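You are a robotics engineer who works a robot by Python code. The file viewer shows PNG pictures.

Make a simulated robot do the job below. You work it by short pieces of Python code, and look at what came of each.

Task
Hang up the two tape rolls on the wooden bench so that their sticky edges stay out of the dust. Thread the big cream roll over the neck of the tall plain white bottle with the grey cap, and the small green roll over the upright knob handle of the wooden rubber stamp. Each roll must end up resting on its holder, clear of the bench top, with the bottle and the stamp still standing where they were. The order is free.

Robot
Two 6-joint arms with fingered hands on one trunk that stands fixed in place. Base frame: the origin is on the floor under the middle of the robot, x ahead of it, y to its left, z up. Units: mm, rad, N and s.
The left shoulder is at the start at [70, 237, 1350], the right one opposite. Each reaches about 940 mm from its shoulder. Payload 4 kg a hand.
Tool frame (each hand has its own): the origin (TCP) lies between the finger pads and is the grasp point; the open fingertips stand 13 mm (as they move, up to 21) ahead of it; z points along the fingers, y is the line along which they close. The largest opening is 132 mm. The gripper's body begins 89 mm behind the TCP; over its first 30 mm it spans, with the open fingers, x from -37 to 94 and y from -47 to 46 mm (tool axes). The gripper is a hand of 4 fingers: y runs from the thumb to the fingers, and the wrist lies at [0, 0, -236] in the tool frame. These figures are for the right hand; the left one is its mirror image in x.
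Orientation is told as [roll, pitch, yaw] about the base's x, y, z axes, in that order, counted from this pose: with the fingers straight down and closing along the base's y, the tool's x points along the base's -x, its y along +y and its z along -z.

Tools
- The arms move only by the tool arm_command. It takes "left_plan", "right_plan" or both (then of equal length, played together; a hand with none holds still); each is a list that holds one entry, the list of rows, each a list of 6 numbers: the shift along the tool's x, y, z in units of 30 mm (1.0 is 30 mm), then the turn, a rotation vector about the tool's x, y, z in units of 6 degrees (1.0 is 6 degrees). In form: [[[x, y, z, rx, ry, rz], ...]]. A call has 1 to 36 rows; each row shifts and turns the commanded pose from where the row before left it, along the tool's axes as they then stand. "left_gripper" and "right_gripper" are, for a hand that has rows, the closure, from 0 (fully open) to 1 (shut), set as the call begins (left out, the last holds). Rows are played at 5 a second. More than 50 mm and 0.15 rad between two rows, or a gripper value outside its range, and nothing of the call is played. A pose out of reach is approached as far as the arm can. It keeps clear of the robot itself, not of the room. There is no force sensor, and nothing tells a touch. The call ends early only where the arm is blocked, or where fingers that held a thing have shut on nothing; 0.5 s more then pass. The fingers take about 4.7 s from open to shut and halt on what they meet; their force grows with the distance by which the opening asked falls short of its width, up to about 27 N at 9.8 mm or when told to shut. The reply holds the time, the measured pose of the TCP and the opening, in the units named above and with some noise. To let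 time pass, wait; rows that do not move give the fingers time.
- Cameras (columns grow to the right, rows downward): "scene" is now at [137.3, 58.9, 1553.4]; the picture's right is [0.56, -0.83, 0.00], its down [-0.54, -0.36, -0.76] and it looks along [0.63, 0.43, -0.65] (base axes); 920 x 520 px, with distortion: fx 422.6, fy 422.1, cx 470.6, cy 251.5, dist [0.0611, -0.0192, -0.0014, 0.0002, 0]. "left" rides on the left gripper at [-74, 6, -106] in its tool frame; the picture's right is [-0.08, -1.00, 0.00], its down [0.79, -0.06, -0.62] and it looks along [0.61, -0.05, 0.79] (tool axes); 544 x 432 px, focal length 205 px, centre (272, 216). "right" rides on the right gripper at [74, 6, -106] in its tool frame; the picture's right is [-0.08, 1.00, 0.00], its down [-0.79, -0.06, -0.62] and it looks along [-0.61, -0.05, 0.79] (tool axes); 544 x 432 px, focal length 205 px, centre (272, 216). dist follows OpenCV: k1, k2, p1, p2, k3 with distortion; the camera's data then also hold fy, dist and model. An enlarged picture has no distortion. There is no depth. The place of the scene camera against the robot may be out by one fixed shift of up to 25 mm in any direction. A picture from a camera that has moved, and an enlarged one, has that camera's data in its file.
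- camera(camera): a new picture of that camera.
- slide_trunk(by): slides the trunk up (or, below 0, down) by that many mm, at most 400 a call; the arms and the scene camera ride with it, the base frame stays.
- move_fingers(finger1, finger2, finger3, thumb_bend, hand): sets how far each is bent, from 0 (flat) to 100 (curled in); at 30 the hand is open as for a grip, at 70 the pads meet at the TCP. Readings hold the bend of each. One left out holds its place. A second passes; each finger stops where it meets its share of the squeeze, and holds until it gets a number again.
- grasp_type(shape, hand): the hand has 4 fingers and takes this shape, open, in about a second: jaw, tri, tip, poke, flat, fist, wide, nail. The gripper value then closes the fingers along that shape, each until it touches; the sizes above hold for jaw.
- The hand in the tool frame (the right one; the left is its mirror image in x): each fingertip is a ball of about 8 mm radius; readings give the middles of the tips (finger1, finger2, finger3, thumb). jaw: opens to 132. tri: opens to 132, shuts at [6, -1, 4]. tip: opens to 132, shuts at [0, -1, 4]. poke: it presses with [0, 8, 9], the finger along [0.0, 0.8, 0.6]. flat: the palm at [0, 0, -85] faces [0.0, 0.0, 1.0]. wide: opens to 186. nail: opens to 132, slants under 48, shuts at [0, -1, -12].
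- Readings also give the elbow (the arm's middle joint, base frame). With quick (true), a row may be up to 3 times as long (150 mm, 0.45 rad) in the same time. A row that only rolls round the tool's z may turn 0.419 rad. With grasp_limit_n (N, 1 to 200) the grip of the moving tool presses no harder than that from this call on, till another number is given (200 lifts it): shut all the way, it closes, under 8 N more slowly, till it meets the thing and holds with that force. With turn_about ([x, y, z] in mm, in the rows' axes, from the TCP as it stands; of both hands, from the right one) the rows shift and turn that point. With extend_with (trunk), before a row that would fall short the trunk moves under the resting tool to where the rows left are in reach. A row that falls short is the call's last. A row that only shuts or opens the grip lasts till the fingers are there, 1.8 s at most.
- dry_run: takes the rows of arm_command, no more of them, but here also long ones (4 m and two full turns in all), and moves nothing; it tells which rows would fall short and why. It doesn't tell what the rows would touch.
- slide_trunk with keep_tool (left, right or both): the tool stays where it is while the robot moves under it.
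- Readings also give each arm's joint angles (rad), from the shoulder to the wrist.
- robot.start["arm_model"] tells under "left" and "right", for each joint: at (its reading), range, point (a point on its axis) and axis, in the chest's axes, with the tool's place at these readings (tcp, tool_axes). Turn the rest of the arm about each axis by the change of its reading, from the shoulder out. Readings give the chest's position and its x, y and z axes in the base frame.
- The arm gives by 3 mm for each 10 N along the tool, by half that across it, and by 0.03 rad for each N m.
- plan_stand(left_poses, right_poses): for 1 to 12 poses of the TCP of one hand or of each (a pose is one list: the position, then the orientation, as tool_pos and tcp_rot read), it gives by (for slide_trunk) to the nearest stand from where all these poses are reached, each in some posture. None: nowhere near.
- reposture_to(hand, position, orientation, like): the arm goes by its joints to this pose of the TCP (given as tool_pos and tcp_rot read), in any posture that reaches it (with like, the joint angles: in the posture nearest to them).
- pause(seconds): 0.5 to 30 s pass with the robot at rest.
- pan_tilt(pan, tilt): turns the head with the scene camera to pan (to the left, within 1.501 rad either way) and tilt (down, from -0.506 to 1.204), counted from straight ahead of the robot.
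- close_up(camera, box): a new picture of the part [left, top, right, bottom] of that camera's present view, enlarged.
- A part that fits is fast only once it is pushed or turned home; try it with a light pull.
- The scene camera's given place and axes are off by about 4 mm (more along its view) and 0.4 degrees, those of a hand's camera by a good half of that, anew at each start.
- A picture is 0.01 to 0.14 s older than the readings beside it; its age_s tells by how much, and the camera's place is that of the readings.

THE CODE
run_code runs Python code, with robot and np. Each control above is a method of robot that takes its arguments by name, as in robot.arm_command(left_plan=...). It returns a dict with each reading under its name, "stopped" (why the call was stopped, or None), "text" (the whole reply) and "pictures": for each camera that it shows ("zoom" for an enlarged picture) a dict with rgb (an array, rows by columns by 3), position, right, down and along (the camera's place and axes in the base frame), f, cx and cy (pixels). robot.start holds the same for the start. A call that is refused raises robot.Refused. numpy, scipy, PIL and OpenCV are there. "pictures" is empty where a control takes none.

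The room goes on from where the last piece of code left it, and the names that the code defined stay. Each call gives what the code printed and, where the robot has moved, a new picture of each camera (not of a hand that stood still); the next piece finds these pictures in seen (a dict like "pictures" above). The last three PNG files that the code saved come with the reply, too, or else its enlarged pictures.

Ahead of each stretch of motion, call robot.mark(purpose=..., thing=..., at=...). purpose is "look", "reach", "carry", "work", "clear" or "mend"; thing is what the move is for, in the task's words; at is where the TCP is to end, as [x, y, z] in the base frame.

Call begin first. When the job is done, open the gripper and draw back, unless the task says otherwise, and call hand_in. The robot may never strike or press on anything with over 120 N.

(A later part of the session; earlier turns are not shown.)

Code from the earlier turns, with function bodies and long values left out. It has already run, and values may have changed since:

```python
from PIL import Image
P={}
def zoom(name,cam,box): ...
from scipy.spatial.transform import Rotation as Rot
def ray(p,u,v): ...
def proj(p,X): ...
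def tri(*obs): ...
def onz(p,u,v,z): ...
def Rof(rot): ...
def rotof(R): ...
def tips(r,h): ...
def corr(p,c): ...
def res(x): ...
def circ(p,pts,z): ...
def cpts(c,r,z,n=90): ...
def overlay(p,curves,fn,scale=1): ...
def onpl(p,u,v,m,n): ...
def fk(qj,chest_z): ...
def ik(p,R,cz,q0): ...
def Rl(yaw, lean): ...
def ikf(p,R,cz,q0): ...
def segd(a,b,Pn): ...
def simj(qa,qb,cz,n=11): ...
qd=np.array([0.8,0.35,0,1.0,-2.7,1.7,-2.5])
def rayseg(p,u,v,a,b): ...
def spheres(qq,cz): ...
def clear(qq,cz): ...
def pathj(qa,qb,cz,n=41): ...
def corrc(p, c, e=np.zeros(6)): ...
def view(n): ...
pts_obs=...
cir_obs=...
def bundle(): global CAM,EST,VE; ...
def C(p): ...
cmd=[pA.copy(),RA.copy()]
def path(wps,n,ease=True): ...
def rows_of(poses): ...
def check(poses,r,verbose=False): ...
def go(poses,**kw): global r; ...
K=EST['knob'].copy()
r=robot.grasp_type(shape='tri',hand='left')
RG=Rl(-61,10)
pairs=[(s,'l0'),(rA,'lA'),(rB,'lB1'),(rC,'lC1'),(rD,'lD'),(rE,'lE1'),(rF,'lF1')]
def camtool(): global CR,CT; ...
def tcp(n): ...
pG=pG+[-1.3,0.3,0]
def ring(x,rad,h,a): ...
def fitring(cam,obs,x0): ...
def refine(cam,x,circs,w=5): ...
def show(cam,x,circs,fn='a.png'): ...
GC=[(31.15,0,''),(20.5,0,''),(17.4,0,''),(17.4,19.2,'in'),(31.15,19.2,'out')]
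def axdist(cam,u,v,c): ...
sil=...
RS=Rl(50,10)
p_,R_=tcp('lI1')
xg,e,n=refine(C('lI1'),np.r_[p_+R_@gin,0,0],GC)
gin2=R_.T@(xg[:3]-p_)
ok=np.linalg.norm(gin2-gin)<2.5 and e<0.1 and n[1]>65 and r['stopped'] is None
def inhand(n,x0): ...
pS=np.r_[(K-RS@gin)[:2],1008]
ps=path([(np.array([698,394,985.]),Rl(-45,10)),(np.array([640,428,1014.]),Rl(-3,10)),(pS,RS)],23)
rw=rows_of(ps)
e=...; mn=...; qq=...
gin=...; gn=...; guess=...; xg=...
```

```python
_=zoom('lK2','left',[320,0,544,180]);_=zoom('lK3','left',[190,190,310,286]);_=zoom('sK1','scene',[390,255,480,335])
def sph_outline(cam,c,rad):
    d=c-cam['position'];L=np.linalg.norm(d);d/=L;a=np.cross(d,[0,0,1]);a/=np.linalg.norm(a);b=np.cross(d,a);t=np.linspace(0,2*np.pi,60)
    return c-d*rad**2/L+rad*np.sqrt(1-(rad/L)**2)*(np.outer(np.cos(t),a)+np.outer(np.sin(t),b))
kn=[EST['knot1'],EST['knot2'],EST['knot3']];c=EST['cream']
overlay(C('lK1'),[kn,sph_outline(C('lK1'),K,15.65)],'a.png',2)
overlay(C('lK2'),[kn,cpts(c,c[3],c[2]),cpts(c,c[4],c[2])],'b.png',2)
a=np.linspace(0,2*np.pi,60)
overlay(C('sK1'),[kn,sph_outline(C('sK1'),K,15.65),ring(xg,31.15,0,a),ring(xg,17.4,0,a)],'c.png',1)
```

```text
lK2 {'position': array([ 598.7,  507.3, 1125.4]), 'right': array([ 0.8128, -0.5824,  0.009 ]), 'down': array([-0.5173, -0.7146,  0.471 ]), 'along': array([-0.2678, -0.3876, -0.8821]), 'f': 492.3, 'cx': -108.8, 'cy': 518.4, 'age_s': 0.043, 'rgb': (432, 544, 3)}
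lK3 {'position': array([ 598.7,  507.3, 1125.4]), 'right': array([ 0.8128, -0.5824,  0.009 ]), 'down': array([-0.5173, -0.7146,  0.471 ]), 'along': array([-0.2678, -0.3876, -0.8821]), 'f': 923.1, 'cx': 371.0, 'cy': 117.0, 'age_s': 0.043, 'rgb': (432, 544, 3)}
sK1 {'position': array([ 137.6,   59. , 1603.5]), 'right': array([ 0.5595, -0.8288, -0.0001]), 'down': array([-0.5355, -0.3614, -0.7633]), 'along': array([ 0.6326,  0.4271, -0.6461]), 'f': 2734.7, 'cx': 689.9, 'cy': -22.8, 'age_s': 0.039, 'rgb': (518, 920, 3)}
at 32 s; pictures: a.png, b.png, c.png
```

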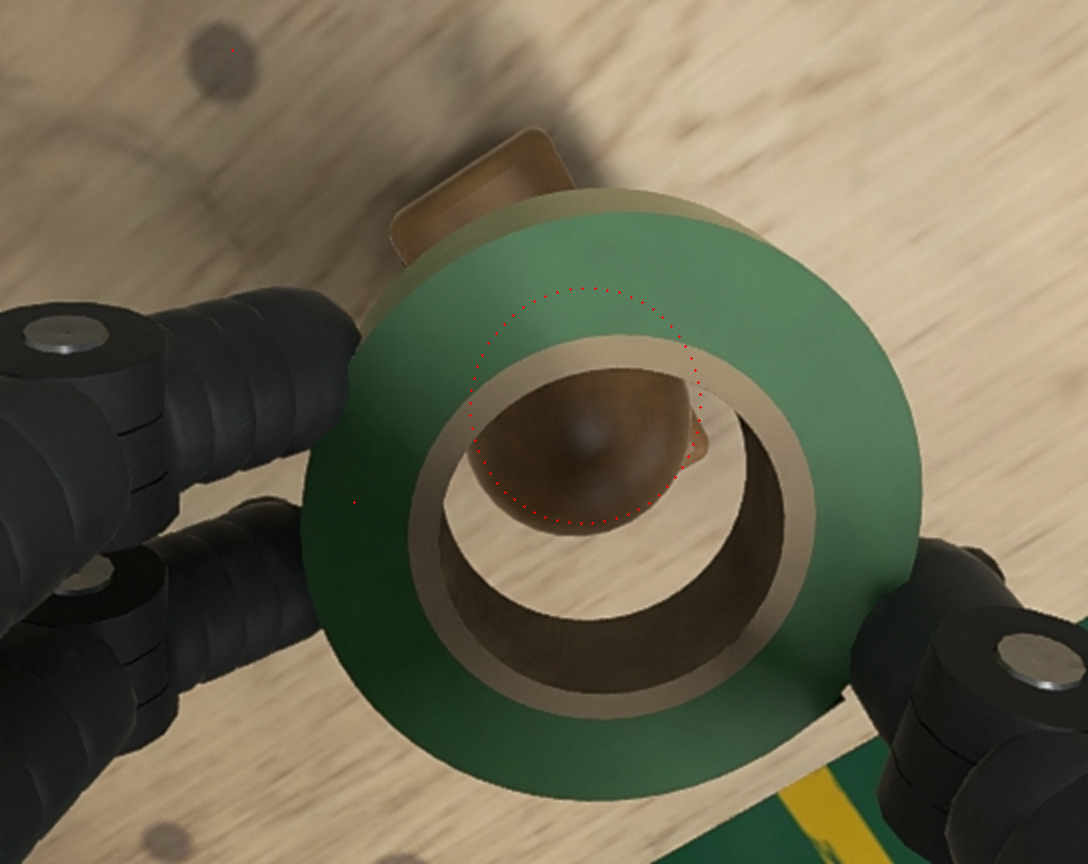

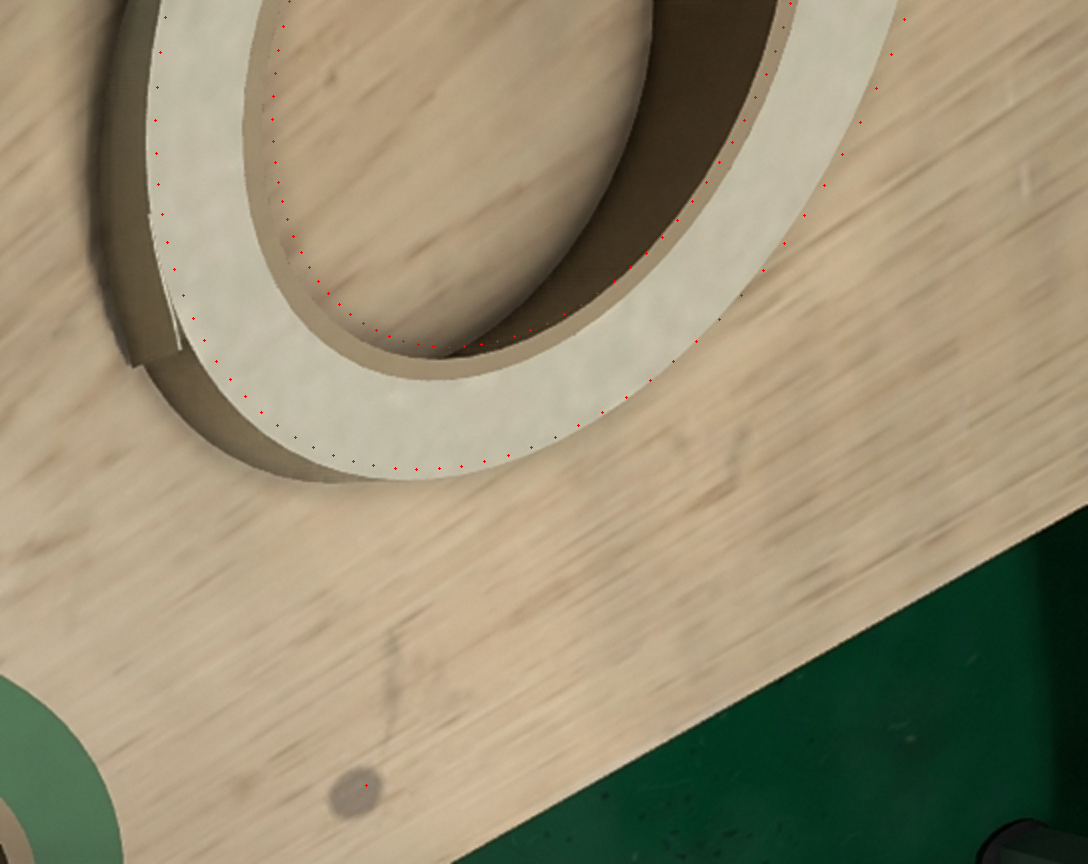

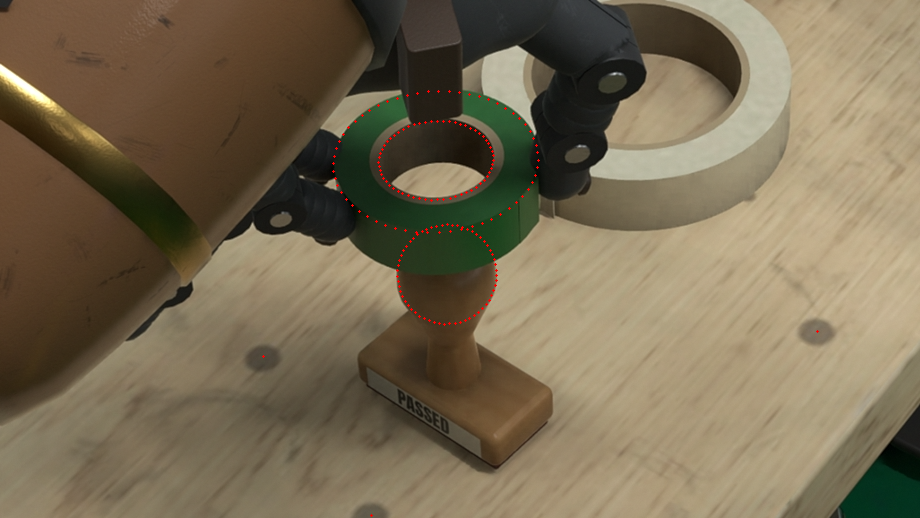

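```python
def conecentre(p,uv):
    D=np.array([ray(p,u,v)[1] for u,v in uv]);a=np.linalg.lstsq(D,np.ones(len(D)),rcond=None)[0];ang=np.arccos(1/np.linalg.norm(a))
    return proj(p,p['position']+a*100)[0],ang
uvk,ang=conecentre(P['lK1'],np.array([(469,455),(500,505),(575,535.5),(650,510),(691,425),(686,380)])/2);print(uvk,15.65/np.sin(ang),np.linalg.norm(K-P['lK1']['position']))
pts_obs['knob'].append(('lK1',*uvk))
pts_obs['knot2']+=[('lK1',111.5,31),('lF2',133,277),('sK1',263,358)]
pts_obs['knot1']+=[('lK2',178,396.5),('lF3',361,376),('sK1',817,332)]
pts_obs['knot3']+=[('lF2',396,198)]
cir_obs['cream'][1].extend([('lK2',0,[(73,75),(208,240),(449.5,2),(350,171)]),('lK2',1,[(130,70),(215,180),(389,2),(300,146.5)]),('lF1',0,[(414.5,272),(245,407)]),('lF1',1,[(349,267),(235,363.5)])])
bundle();K=EST['knob'].copy()
xg,gin,gn=inhand('lK1',xg);xg,gin,gn=inhand('lK1',xg)
for p,u,v in sil:print(p,np.round(axdist(C(p),u,v,K[:2]),1))
print(EST['vlK'])
nn=Rot.from_rotvec([xg[3],xg[4],0]).as_matrix()[:,2];print('roll mid - knob',xg[:3]-9.6*nn-K)
kn=[EST['knot1'],EST['knot2'],EST['knot3']]
overlay(C('lK1'),[kn,sph_outline(C('lK1'),K,15.65),ring(xg,17.4,0,a),ring(xg,17.4,19.2,a)],'a.png',2)
overlay(C('sK1'),[kn,sph_outline(C('sK1'),K,15.65),ring(xg,31.15,0,a),ring(xg,17.4,0,a)],'c.png',1.5)
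```

```text
[288.8293 211.023 ] 174.9369922658941 173.7417539315393
cost 20.42759012306388 230
cs [-10.311   14.7316   2.4376   0.0013   0.0034  -0.0024] [1.6929 1.0797 1.1311 0.0017 0.0022 0.002 ]
cr [ 0.2216  1.3765 -0.0274 -0.0028 -0.0006  0.0013] [1.6101 1.657  1.705  0.0028 0.0027 0.0029]
cl [ 1.2994  1.0703 -0.5243 -0.0019  0.0014 -0.0054] [0.5883 0.6988 0.9352 0.0017 0.0021 0.0021]
zb [897.6] [1.3]
knot1 [677.  379.3 897.6] [0.4 0.4 1.3]
knot2 [562.3 527.8 897.6] [0.6 0.5 1.3]
knot3 [530.1 455.  897.6] [0.6 0.5 1.3]
flake [698.  622.5 911.3] [1.3 1.9 2.3]
knob [582.6 460.8 959.8] [0.4 0.5 1.2]
0 [369.1 749.6 912.5] [1.3 3.8 4.3]
g [388.1 744.7 914.1] [1.4 3.8 4.3]
c1 [349.  757.6 914.5] [1.3 3.8 4.2]
c2 [348.6 734.5 913.9] [1.2 3.6 4.1]
green [722.2 369.7 917.2  31.1  17.4] [0.4 0.4 1.3 0.1 0.1]
cream [728.1 489.4 922.8  56.4  38.2] [0.5 0.6 1.3 0.1 0.1]
cap [ 378.9  552.9 1164.6   23.    23. ] [0.8 1.5 1.5 0.2 1. ]
lK1 [ 583.855  461.991 1009.813    0.009    0.012] 0.045 [62, 72, 70, 34, 9] in hand [ -9.95 -12.68   0.6 ] [-0.174 -0.01  -0.985]
lK1 [ 583.851  461.991 1009.806    0.009    0.011] 0.043 [62, 72, 70, 34, 9] in hand [ -9.95 -12.68   0.6 ] [-0.174 -0.01  -0.985]
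s5 [ 15.8 962.4]
s5 [-15.4 957.6]
lA2 [-15.7 961.9]
lA2 [ 15.6 961.6]
lF2 [-15.9 959.1]
lF2 [ 15.7 961.1]
lF2 [ -7.4 930.4]
lF2 [  7.2 930.2]
s5 [  7.8 930. ]
s5 [ -7.1 928.9]
lB2 [ -7.5 930.6]
lB2 [  7.  929.5]
[ 0.1804 -0.0008  0.014  -0.0001 -0.0005 -0.    ]
roll mid - knob [ 1.0953  1.3179 40.3739]
at 32 s; pictures: a.png, c.png
```

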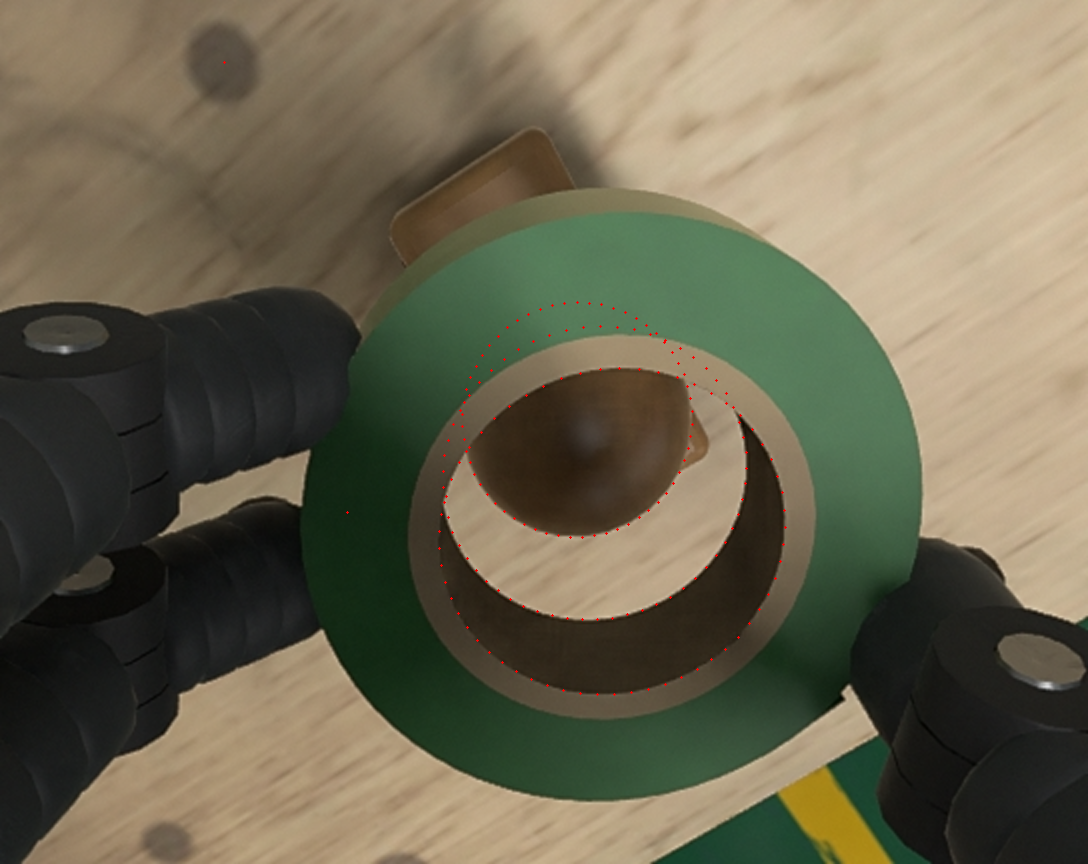

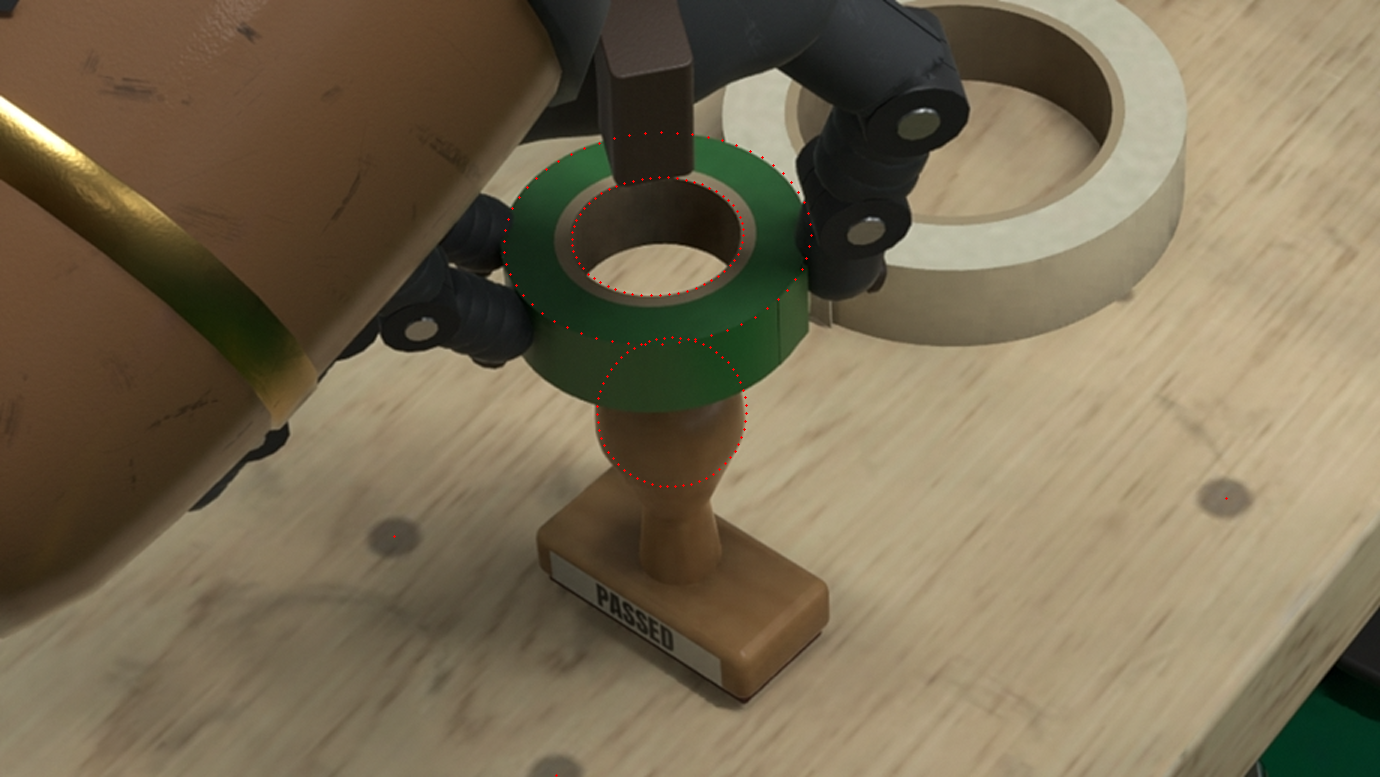

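```python
for zz in (913,915,917): print('neck base',zz,circ(C('s5'),[(361,343),(398,368),(437,340),(372,360),(425,359)],zz))
p1=cmd[0]+[-1.1,-1.3,0]
robot.mark(purpose='carry',thing='small green roll onto the stamp handle',at=[round(p1[0],1),round(p1[1],1),934])
go([(p1+[0,0,-d],RS) for d in (3,9,16,21,24)])
_=zoom('lL1','left',[190,100,370,244]);pairs.append((r,'lL1'))
xg,gin,gn=inhand('lL1',guess('lL1',gin,gn))
nn=Rot.from_rotvec([xg[3],xg[4],0]).as_matrix()[:,2];print('roll mid - knob',xg[:3]-9.6*nn-K)
overlay(C('lL1'),[kn,sph_outline(C('lL1'),K,15.65),ring(xg,17.4,0,a),ring(xg,17.4,19.2,a)],'a.png',2)
```

```text
neck base 913 (array([584.4, 462.4,   9. ]), np.float64(0.13))
neck base 915 (array([583. , 461.2,   9. ]), np.float64(0.13))
neck base 917 (array([581.5, 459.9,   8.9]), np.float64(0.13))
stopped None t 33.0 pos [567.8, 461.7, 982.8] err [ 0.6  0.8 -1.2] [ 0.0024  0.0006 -0.0033]
gap 51.8 [62.0, 61.0, 16.0, 48.0] [[-22.8, 20.4, 4.6], [0.8, 23.1, 4.4], [23.3, 86.7, 0.1], [-0.5, -48.1, 2.8]] [0.374, 0.513, 0.0, 1.562, -2.77, 1.822, -0.747] [0.1, 0.9, 1399.7]
lL1 {'position': array([ 599.1,  505.9, 1100.5]), 'right': array([ 0.8124, -0.583 ,  0.0104]), 'down': array([-0.5184, -0.7141,  0.4705]), 'along': array([-0.2669, -0.3876, -0.8824]), 'f': 615.4, 'cx': 248.0, 'cy': 348.0, 'age_s': 0.053, 'rgb': (432, 544, 3)}
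lL1 [584.149 460.582 984.873   0.008   0.012] 0.047 [60, 72, 70, 34, 12] in hand [ -9.81 -12.49   0.61] [-0.176 -0.011 -0.984]
roll mid - knob [ 1.3848 -0.0985 15.4409]
at 33 s; pictures: scene, left, a.png
```

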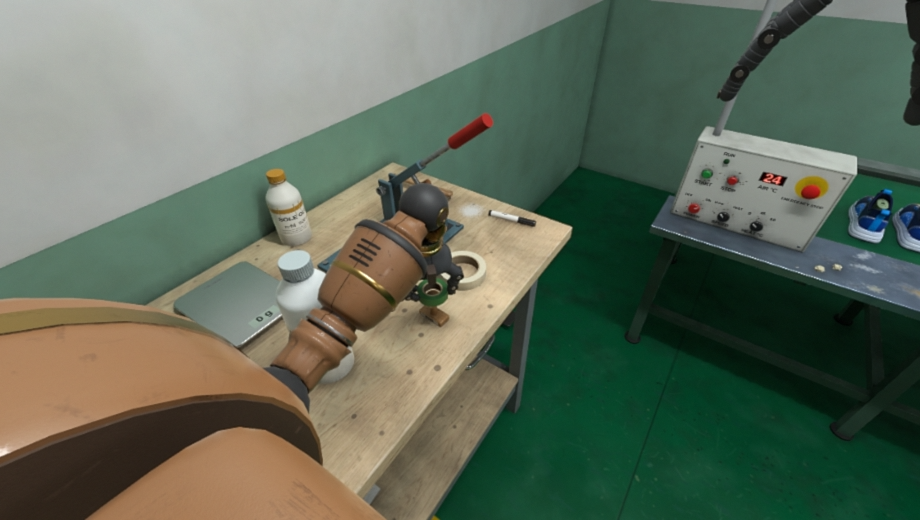

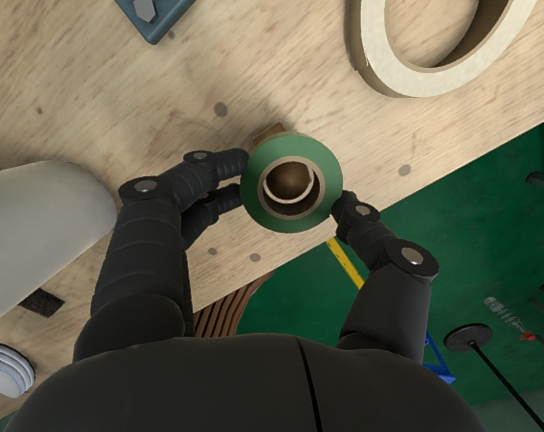

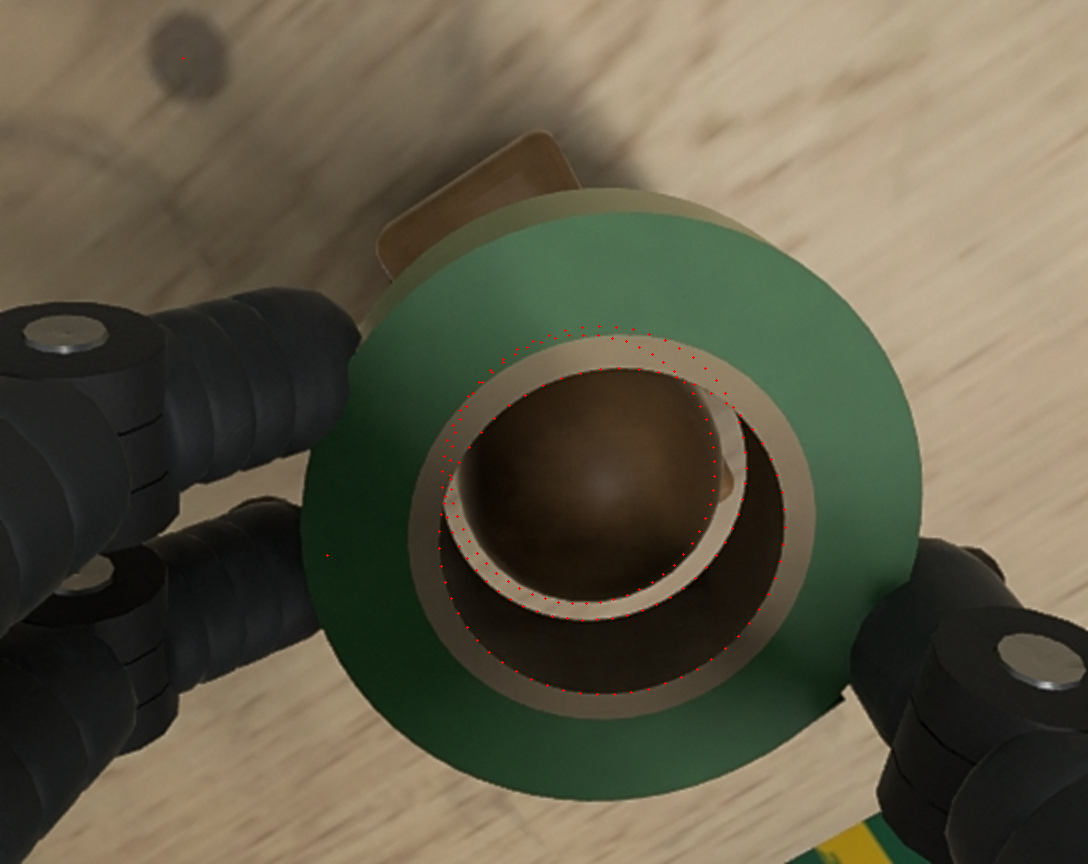

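```python
p1=cmd[0]+[-0.6,0,0]
go([(p1+[0,0,-d],RS) for d in (1.5,4,7,11,15,20,25,30,35,40,44,47,49,50)])
_=zoom('lM1','left',[190,100,370,244]);pairs.append((r,'lM1'))
xg,gin,gn=inhand('lM1',guess('lM1',gin,gn))
overlay(C('lM1'),[kn,sph_outline(C('lM1'),K,15.65)],'a.png',2)
_=zoom('sM1','scene',[390,265,480,345]);overlay(C('sM1'),[kn,sph_outline(C('sM1'),K,15.65)],'b.png',1)
_=zoom('rM1','right',[425,0,515,72]);Image.fromarray(P['rM1']['rgb']).resize((1088,864)).save('c.png')
```

```text
stopped None t 36.0 pos [566.2, 461.8, 934.7] err [-0.4  0.9  0.7] [ 0.0024  0.0006 -0.0033]
gap 51.4 [62.0, 61.0, 16.0, 48.0] [[-22.8, 20.4, 4.6], [0.8, 23.1, 4.4], [23.3, 86.7, 0.1], [-0.5, -48.1, 2.8]] [0.333, 0.478, 0.0, 1.478, -2.808, 1.705, -0.768] [-0.0, 0.9, 1399.7]
lM1 {'position': array([ 595.9,  506.4, 1050.5]), 'right': array([ 0.8124, -0.583 ,  0.009 ]), 'down': array([-0.518 , -0.7145,  0.4703]), 'along': array([-0.2678, -0.3867, -0.8825]), 'f': 615.4, 'cx': 248.0, 'cy': 348.0, 'age_s': 0.04, 'rgb': (432, 544, 3)}
lM1 [580.791 461.118 934.844   0.027  -0.007] 0.045 [43, 46, 38, 7, 12] in hand [ -9.72 -12.51   0.59] [-0.149 -0.008 -0.989]
sM1 {'position': array([ 137.6,   59. , 1603.5]), 'right': array([ 0.5595, -0.8289, -0.0001]), 'down': array([-0.5355, -0.3614, -0.7633]), 'along': array([ 0.6326,  0.4271, -0.646 ]), 'f': 2737.5, 'cx': 690.1, 'cy': -87.9, 'age_s': 0.037, 'rgb': (518, 920, 3)}
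rM1 {'position': array([ 592.3,   24.9, 1538.7]), 'right': array([ 0.0773,  0.9971, -0.0012]), 'down': array([ 0.7847, -0.06  ,  0.6169]), 'along': array([ 0.615 , -0.0486, -0.787 ]), 'f': 1230.8, 'cx': -916.0, 'cy': 1296.0, 'age_s': 0.031, 'rgb': (432, 544, 3)}
at 36 s; pictures: scene, left, a.png, b.png, c.png
```

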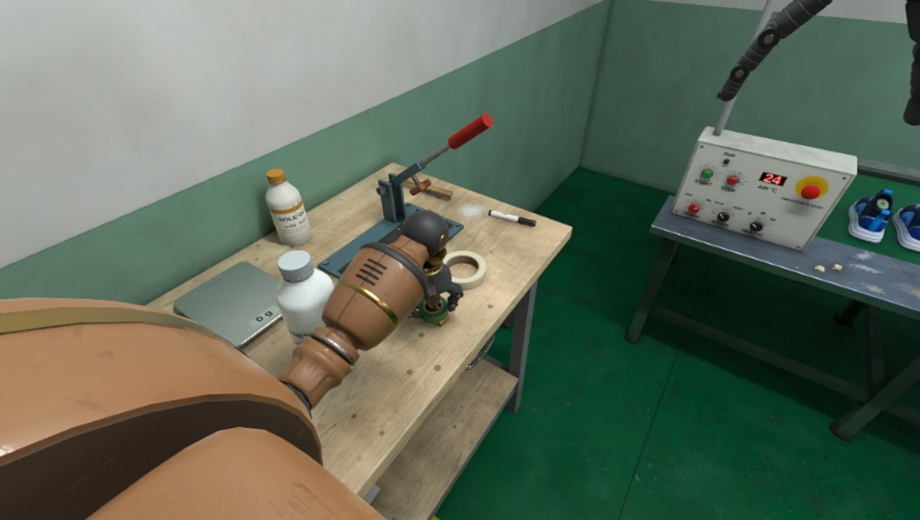

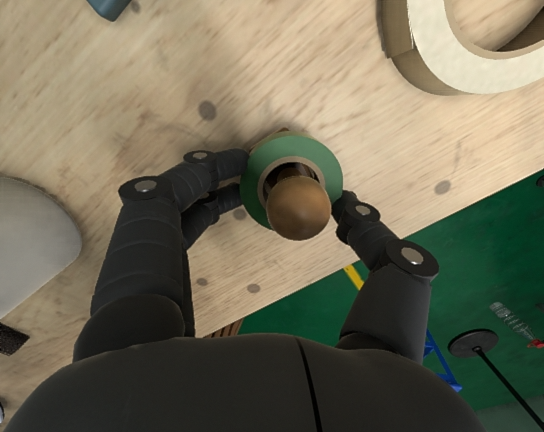

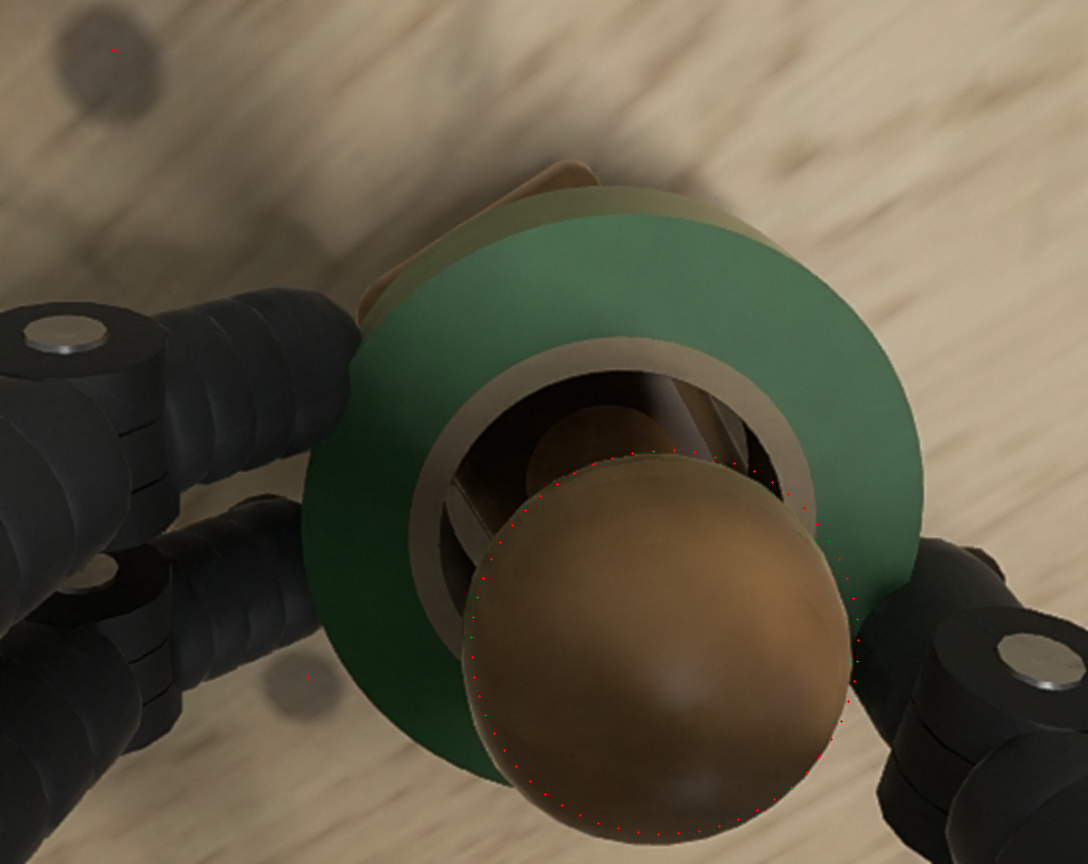

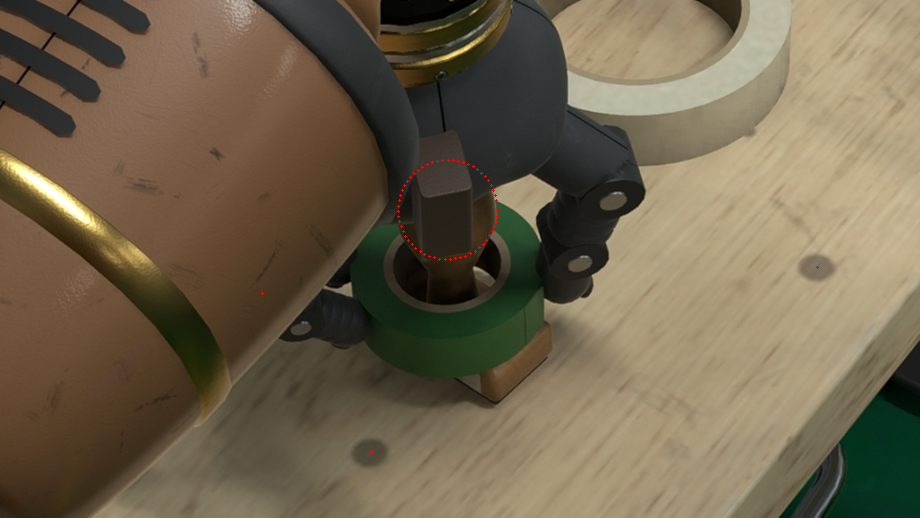

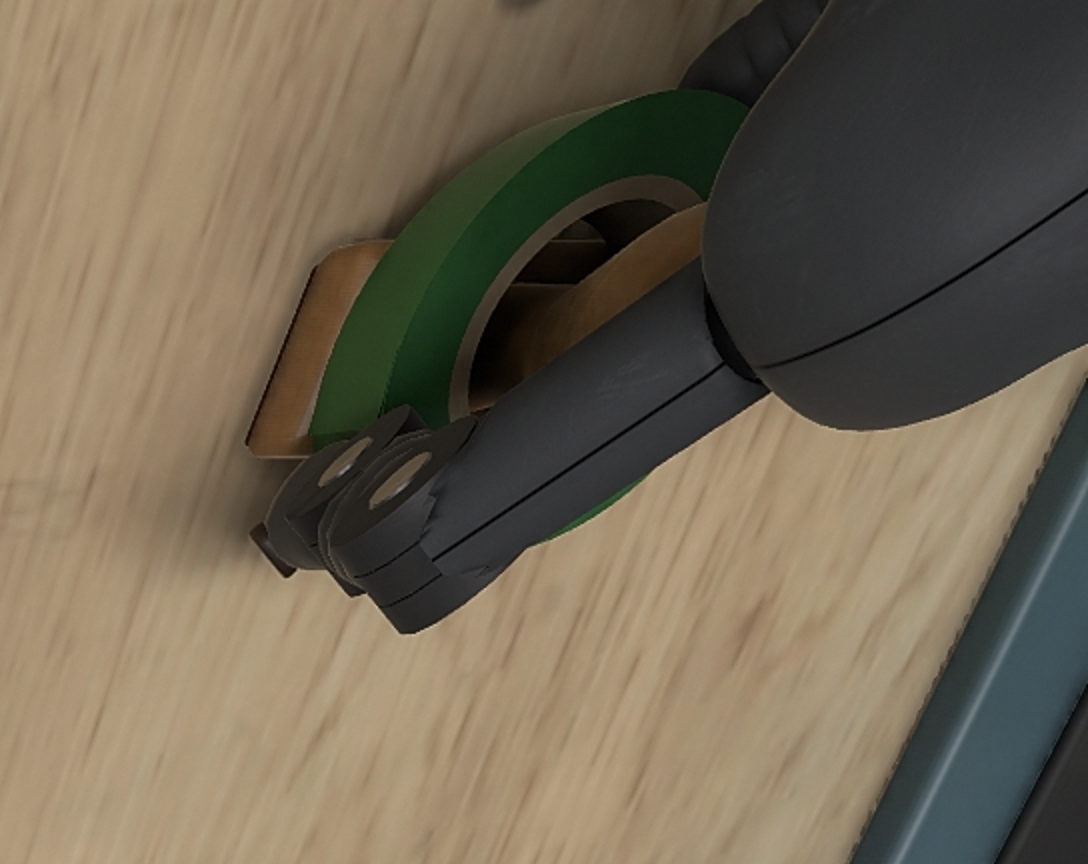

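```python
CRM=EST['cream'][:2].copy();BOT=EST['cap'][:2].copy();ZB=EST['zb'][0]
q=C('s8');print('press',onz(q,310,494,909),onz(q,515,324,909))
for cz in (1400,1370,1350):
  for yaw,lean in [(-20,10),(-15,11),(-10,12),(-5,13),(0,13),(-5,14),(0,14),(0,15),(0,16)]:
    R=Rl(yaw,lean);qq,e=ikf(np.r_[CRM,917]-5*R[:,2],R,cz,qd);print(cz,yaw,lean,qq.round(3),round(e,1),round(np.linalg.norm(np.diff(fk(qq,cz)[2][[1,5]],axis=0)),1))
qu=np.array([0.3,2.1,0,1.6,-1.0,1.8,-1.0])
for dz in (-60,-20,20,60,100):
    out=[]
    for yaw in (0,60,100,130,160):
        qq,e=ikf(np.r_[BOT,1400+dz],Rl(yaw,13.5),1400,qu+[0,0,0,0,0,0,np.radians(yaw)]);out.append((yaw,round(float(e),1),*[round(float(qq[i]),2) for i in(1,4,5,6)]))
    print(dz,out)
```

```text
press [554.0089 589.3496 909.    ] [879.4598 590.0608 909.    ]
1400 -20 10 [ 1.095  0.381  0.     0.178 -2.838  1.158 -2.349] 11.7 702.8
1400 -15 11 [ 1.092  0.381  0.     0.178 -2.837  1.14  -2.264] 7.7 702.8
1400 -10 12 [ 1.09   0.379  0.     0.178 -2.84   1.121 -2.175] 3.4 702.8
1400 -5 13 [ 1.031  0.379  0.     0.285 -2.837  1.151 -2.064] 0.0 701.8
1400 0 13 [ 0.992  0.375  0.     0.36  -2.852  1.177 -1.951] 0.0 699.9
1400 -5 14 [ 0.971  0.384  0.     0.393 -2.812  1.183 -2.048] 0.0 698.7
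1400 0 14 [ 0.945  0.379  0.     0.441 -2.833  1.196 -1.939] 0.0 696.7
1400 0 15 [ 0.909  0.384  0.     0.502 -2.816  1.205 -1.93 ] 0.0 693.6
1400 0 16 [ 0.878  0.388  0.     0.553 -2.801  1.209 -1.923] 0.0 690.5
1370 -20 10 [ 1.14   0.387  0.     0.178 -2.855  1.216 -2.346] 3.7 702.8
1370 -15 11 [ 1.097  0.389  0.     0.255 -2.843  1.234 -2.246] 0.0 702.2
1370 -10 12 [ 0.999  0.393  0.     0.435 -2.822  1.292 -2.122] 0.0 697.0
1370 -5 13 [ 0.943  0.394  0.     0.533 -2.818  1.31  -2.011] 0.0 691.7
1370 0 13 [ 0.928  0.389  0.     0.563 -2.837  1.315 -1.909] 0.0 689.8
1370 -5 14 [ 0.914  0.4    0.     0.58  -2.8    1.313 -2.004] 0.0 688.6
1370 0 14 [ 0.9    0.394  0.     0.609 -2.822  1.317 -1.902] 0.0 686.5
1370 0 15 [ 0.874  0.399  0.     0.65  -2.807  1.316 -1.896] 0.0 683.3
1370 0 16 [ 0.85   0.403  0.     0.687 -2.793  1.313 -1.89 ] 0.0 680.1
1350 -20 10 [ 1.107  0.394  0.     0.297 -2.848  1.309 -2.323] 0.0 701.5
1350 -15 11 [ 1.024  0.399  0.     0.449 -2.824  1.354 -2.206] 0.0 696.3
1350 -10 12 [ 0.97   0.402  0.     0.544 -2.814  1.371 -2.098] 0.0 691.0
1350 -5 13 [ 0.926  0.403  0.     0.62  -2.812  1.378 -1.991] 0.0 685.7
1350 0 13 [ 0.914  0.398  0.     0.645 -2.831  1.382 -1.892] 0.0 683.7
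1350 -5 14 [ 0.901  0.408  0.     0.66  -2.795  1.378 -1.985] 0.0 682.5
1350 0 14 [ 0.889  0.403  0.     0.684 -2.817  1.38  -1.885] 0.0 680.4
1350 0 15 [ 0.866  0.408  0.     0.72  -2.803  1.377 -1.879] 0.0 677.1
1350 0 16 [ 0.844  0.412  0.     0.754 -2.789  1.372 -1.873] 0.0 673.9
-60 [(0, 53.1, 1.57, -1.48, 1.99, -1.31), (60, 26.4, 1.57, -1.61, 2.07, -0.2), (100, 0.0, 1.64, -1.56, 2.07, 0.48), (130, 0.0, 1.95, -1.3, 1.82, 0.94), (160, 0.0, 2.01, -1.17, 1.8, 1.38)]
-20 [(0, 34.5, 1.57, -1.46, 2.06, -1.31), (60, 9.0, 1.57, -1.59, 2.14, -0.23), (100, 0.0, 1.96, -1.33, 1.84, 0.42), (130, 0.0, 2.09, -1.19, 1.79, 0.87), (160, 0.0, 2.13, -1.07, 1.8, 1.31)]
20 [(0, 12.9, 1.57, -1.44, 2.11, -1.31), (60, 0.0, 1.89, -1.36, 1.88, -0.28), (100, 0.0, 2.13, -1.2, 1.77, 0.34), (130, 0.0, 2.21, -1.09, 1.78, 0.79), (160, 0.0, 2.23, -0.99, 1.82, 1.24)]
60 [(0, 0.0, 1.86, -1.22, 1.88, -1.39), (60, 0.0, 2.11, -1.2, 1.76, -0.37), (100, 0.0, 2.26, -1.09, 1.76, 0.26), (130, 0.0, 2.31, -1.0, 1.8, 0.71), (160, 0.0, 2.32, -0.91, 1.86, 1.17)]
100 [(0, 0.0, 2.09, -1.04, 1.76, -1.51), (60, 0.0, 2.26, -1.07, 1.72, -0.47), (100, 0.0, 2.36, -1.01, 1.76, 0.17), (130, 0.0, 2.4, -0.93, 1.83, 0.63), (160, 0.0, 2.4, -0.85, 1.9, 1.09)]
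at 36 s; pictures: none, as the robot has not moved
```

```python
robot.mark(purpose='clear',thing='small green roll on the stamp',at=[572,462,1010])
r=robot.move_fingers(hand='left',finger1=30,finger2=30,finger3=30,thumb_bend=30);print(r['text'][:330])
RC=Rl(-3,14);pC=np.r_[CRM,917.5]-5*RC[:,2]
ps=path([(cmd[0]+[2,0,45],RS),(cmd[0]+[18,1,78],Rl(45,10.5)),(np.array([660,477,1012.]),Rl(15,13)),(pC+[0,0,48],RC)],21);check(ps,r,True)
_=zoom('lN1','left',[190,100,370,244])
```

```text
t: 37.3
left_tool_pos: [566.5, 461.7, 934.2]
left_tcp_rot: [0.002, -0.176, 0.869]
left_finger_gap: 83.6
left_shape: fingers
left_bend: [47.0, 46.0, 23.0, 53.0]
left_fingertips: [[-23.1, 45.0, 7.7], [0.2, 47.0, 7.5], [22.6, 80.9, 3.0], [-0.8, -50.6, 7.0]]
left_joint angles: [0.333, 0.476, 0.0, 1.478, -2.808, 1.703, -0.768]
left_e
[567. 461. 942.] [  0.34   0.48   1.5   -2.8    1.72  -0.76   0.    30.   197.  ]
[567. 461. 952.] [  0.34   0.49   1.51  -2.79   1.75  -0.76   0.    32.   192.  ]
[568. 461. 965.] [  0.36   0.5    1.53  -2.78   1.78  -0.75   0.    34.   187.  ]
[569. 461. 979.] [  0.37   0.51   1.55  -2.77   1.81  -0.75   0.    38.   181.  ]
[572. 461. 994.] [  0.39   0.51   1.56  -2.77   1.83  -0.78   0.    42.   172.  ]
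[ 580.  461. 1009.] [  0.42   0.51   1.56  -2.76   1.86  -0.82   0.    44.   160.  ]
[ 588.  462. 1012.] [  0.45   0.51   1.54  -2.77   1.85  -0.88   0.    46.   150.  ]
[ 598.  464. 1012.] [  0.46   0.5    1.51  -2.77   1.82  -0.96   0.    47.   139.  ]
[ 609.  466. 1012.] [  0.49   0.5    1.47  -2.77   1.8   -1.06   0.    48.   127.  ]
[ 622.  469. 1012.] [  0.52   0.49   1.42  -2.77   1.77  -1.16   0.    49.   115.  ]
[ 635.  471. 1012.] [  0.55   0.49   1.36  -2.77   1.74  -1.26   0.    50.   103.  ]
[ 648.  474. 1012.] [ 0.59  0.48  1.31 -2.77  1.7  -1.37  0.   53.   92.  ]
[ 660.  477. 1012.] [ 0.62  0.47  1.25 -2.77  1.67 -1.47  0.   55.   82.  ]
[ 672.  479. 1010.] [ 0.66  0.46  1.18 -2.77  1.64 -1.55  0.   59.   74.  ]
[ 683.  481. 1005.] [ 0.7   0.45  1.1  -2.77  1.6  -1.62  0.   63.   70.  ]
[693. 483. 998.] [ 0.73  0.44  1.02 -2.78  1.56 -1.7   0.   67.   68.  ]
[703. 485. 991.] [ 0.77  0.43  0.94 -2.78  1.52 -1.76  0.   70.   69.  ]
[711. 487. 984.] [ 0.81  0.42  0.86 -2.79  1.48 -1.82  0.   74.   71.  ]
[718. 488. 978.] [ 0.84  0.42  0.79 -2.8   1.44 -1.87  0.   78.   73.  ]
[723. 489. 974.] [ 0.87  0.41  0.72 -2.8   1.4  -1.92  0.   82.   69.  ]
[727. 489. 970.] [ 0.9   0.41  0.67 -2.8   1.38 -1.95  0.   85.   66.  ]
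min [ 0.336  0.406  0.666 -2.804  1.375 -1.946  0.    30.    66.   ] 
max [  0.897   0.515   1.565  -2.764   1.856  -0.748   0.     85.    197.   ] 
step 16.4 0.085
every row is in reach
left fingertips at the last pose, as now bent (base frame): [[754.0, 533.0, 968.0], [732.0, 536.0, 962.0], [710.0, 571.0, 962.0], [726.0, 438.0, 963.0]]
lN1 {'position': array([ 596.2,  506.2, 1050.1]), 'right': array([ 0.8124, -0.583 ,  0.0093]), 'down': array([-0.5181, -0.7146,  0.47  ]), 'along': array([-0.2674, -0.3866, -0.8826]), 'f': 615.4, 'cx': 248.0, 'cy': 348.0, 'age_s': 0.052, 'rgb': (432, 544, 3)}
at 37 s; pictures: scene, left, 093_zoom.png
```

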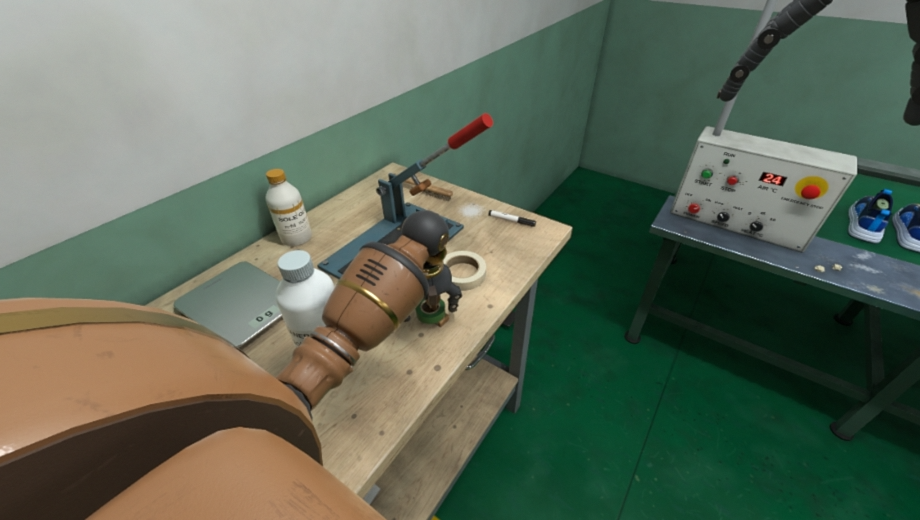

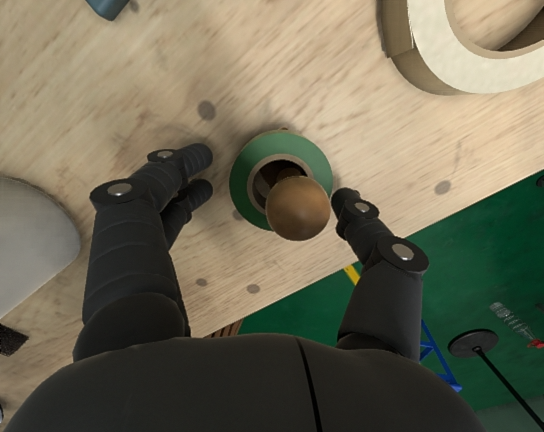

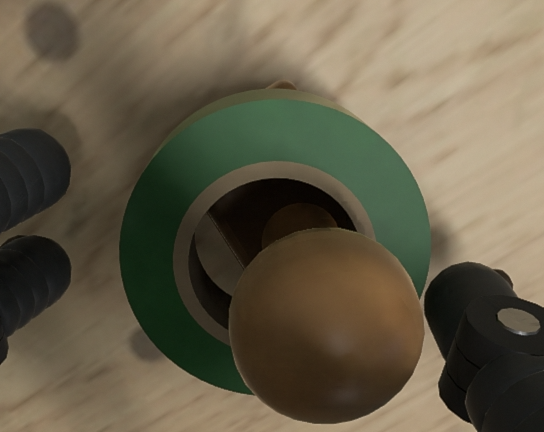

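```python
xg,e=fitring(C('lN1'),[(31.15,0,[(278,99),(430.5,240),(240,393),(119.5,250)]),(20.5,0,[(278,161),(173,260)]),(17.4,0,[(278,178),(189,262)]),(31.15,19.2,[(278,87)])],np.r_[575,465,935,0,0])
xg,_,_=inhand('lN1',xg)
r=robot.grasp_type(shape='jaw',hand='left');print(r['text'][:330])
if r['left_finger_gap']>120:
    robot.mark(purpose='clear',thing='small green roll on the stamp',at=ps[5][0].round(1).tolist())
    robot.mark(purpose='reach',thing='big cream roll',at=pC.round(1).tolist())
    go(ps,left_gripper=0.0)
    _=zoom('lO1','left',[170,85,380,252]);pairs.append((r,'lO1'))
    CCs=[(56.4,0,''),(41.3,0,''),(38.2,0,''),(38.2,25,'in'),(56.4,25,'out')]
    xc,e,n=refine(C('lO1'),np.r_[CRM,922.8,0,0],CCs);print(xc,e,n,tcp('lO1')[0]-cmd[0]);show(C('lO1'),xc,CCs)
```

```text
lN1 [576.734 465.498 934.18    0.005   0.004] 0.043 [54, 46, 41, 10, 8] in hand [-10.33  -6.2    0.98] [-0.174 -0.002 -0.985]
t: 38.2
left_tool_pos: [566.5, 461.6, 934.2]
left_tcp_rot: [0.002, -0.176, 0.869]
left_finger_gap: 130.5
left_shape: jaw
left_bend: [31.0, 31.0, 30.0, 31.0]
left_fingertips: [[-22.6, 71.8, 6.2], [-0.1, 72.4, 6.3], [23.4, 74.3, 4.3], [-0.1, -74.3, 3.6]]
left_joint angles: [0.333, 0.476, 0.0, 1.478, -2.808, 1.703, -0.768]
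left_elb
stopped None t 43.0 pos [727.8, 489.6, 968.4] err [ 0.9  0.2 -2. ] [ 0.0021  0.0022 -0.0002]
gap 131.6 [30.0, 30.0, 30.0, 26.0] [[-22.8, 73.1, 4.7], [-0.2, 74.5, 4.9], [23.4, 74.3, 4.3], [0.2, -75.6, 4.3]] [0.899, 0.407, 0.0, 0.66, -2.806, 1.372, -1.951] [0.2, 0.8, 1399.7]
lO1 {'position': array([ 773.1,  493.1, 1089.4]), 'right': array([ 0.0205, -0.9996,  0.0167]), 'down': array([-0.9109, -0.0118,  0.4125]), 'along': array([-0.4122, -0.0237, -0.9108]), 'f': 530.6, 'cx': 264.2, 'cy': 338.9, 'age_s': 0.027, 'rgb': (432, 544, 3)}
[727.2136 488.8716 923.8004   0.0032   0.005 ] 0.07688754386596486 [67, 72, 63, 40, 0] [-0.4664  0.8113 -0.901 ]
at 43 s; pictures: scene, left, a.png
```

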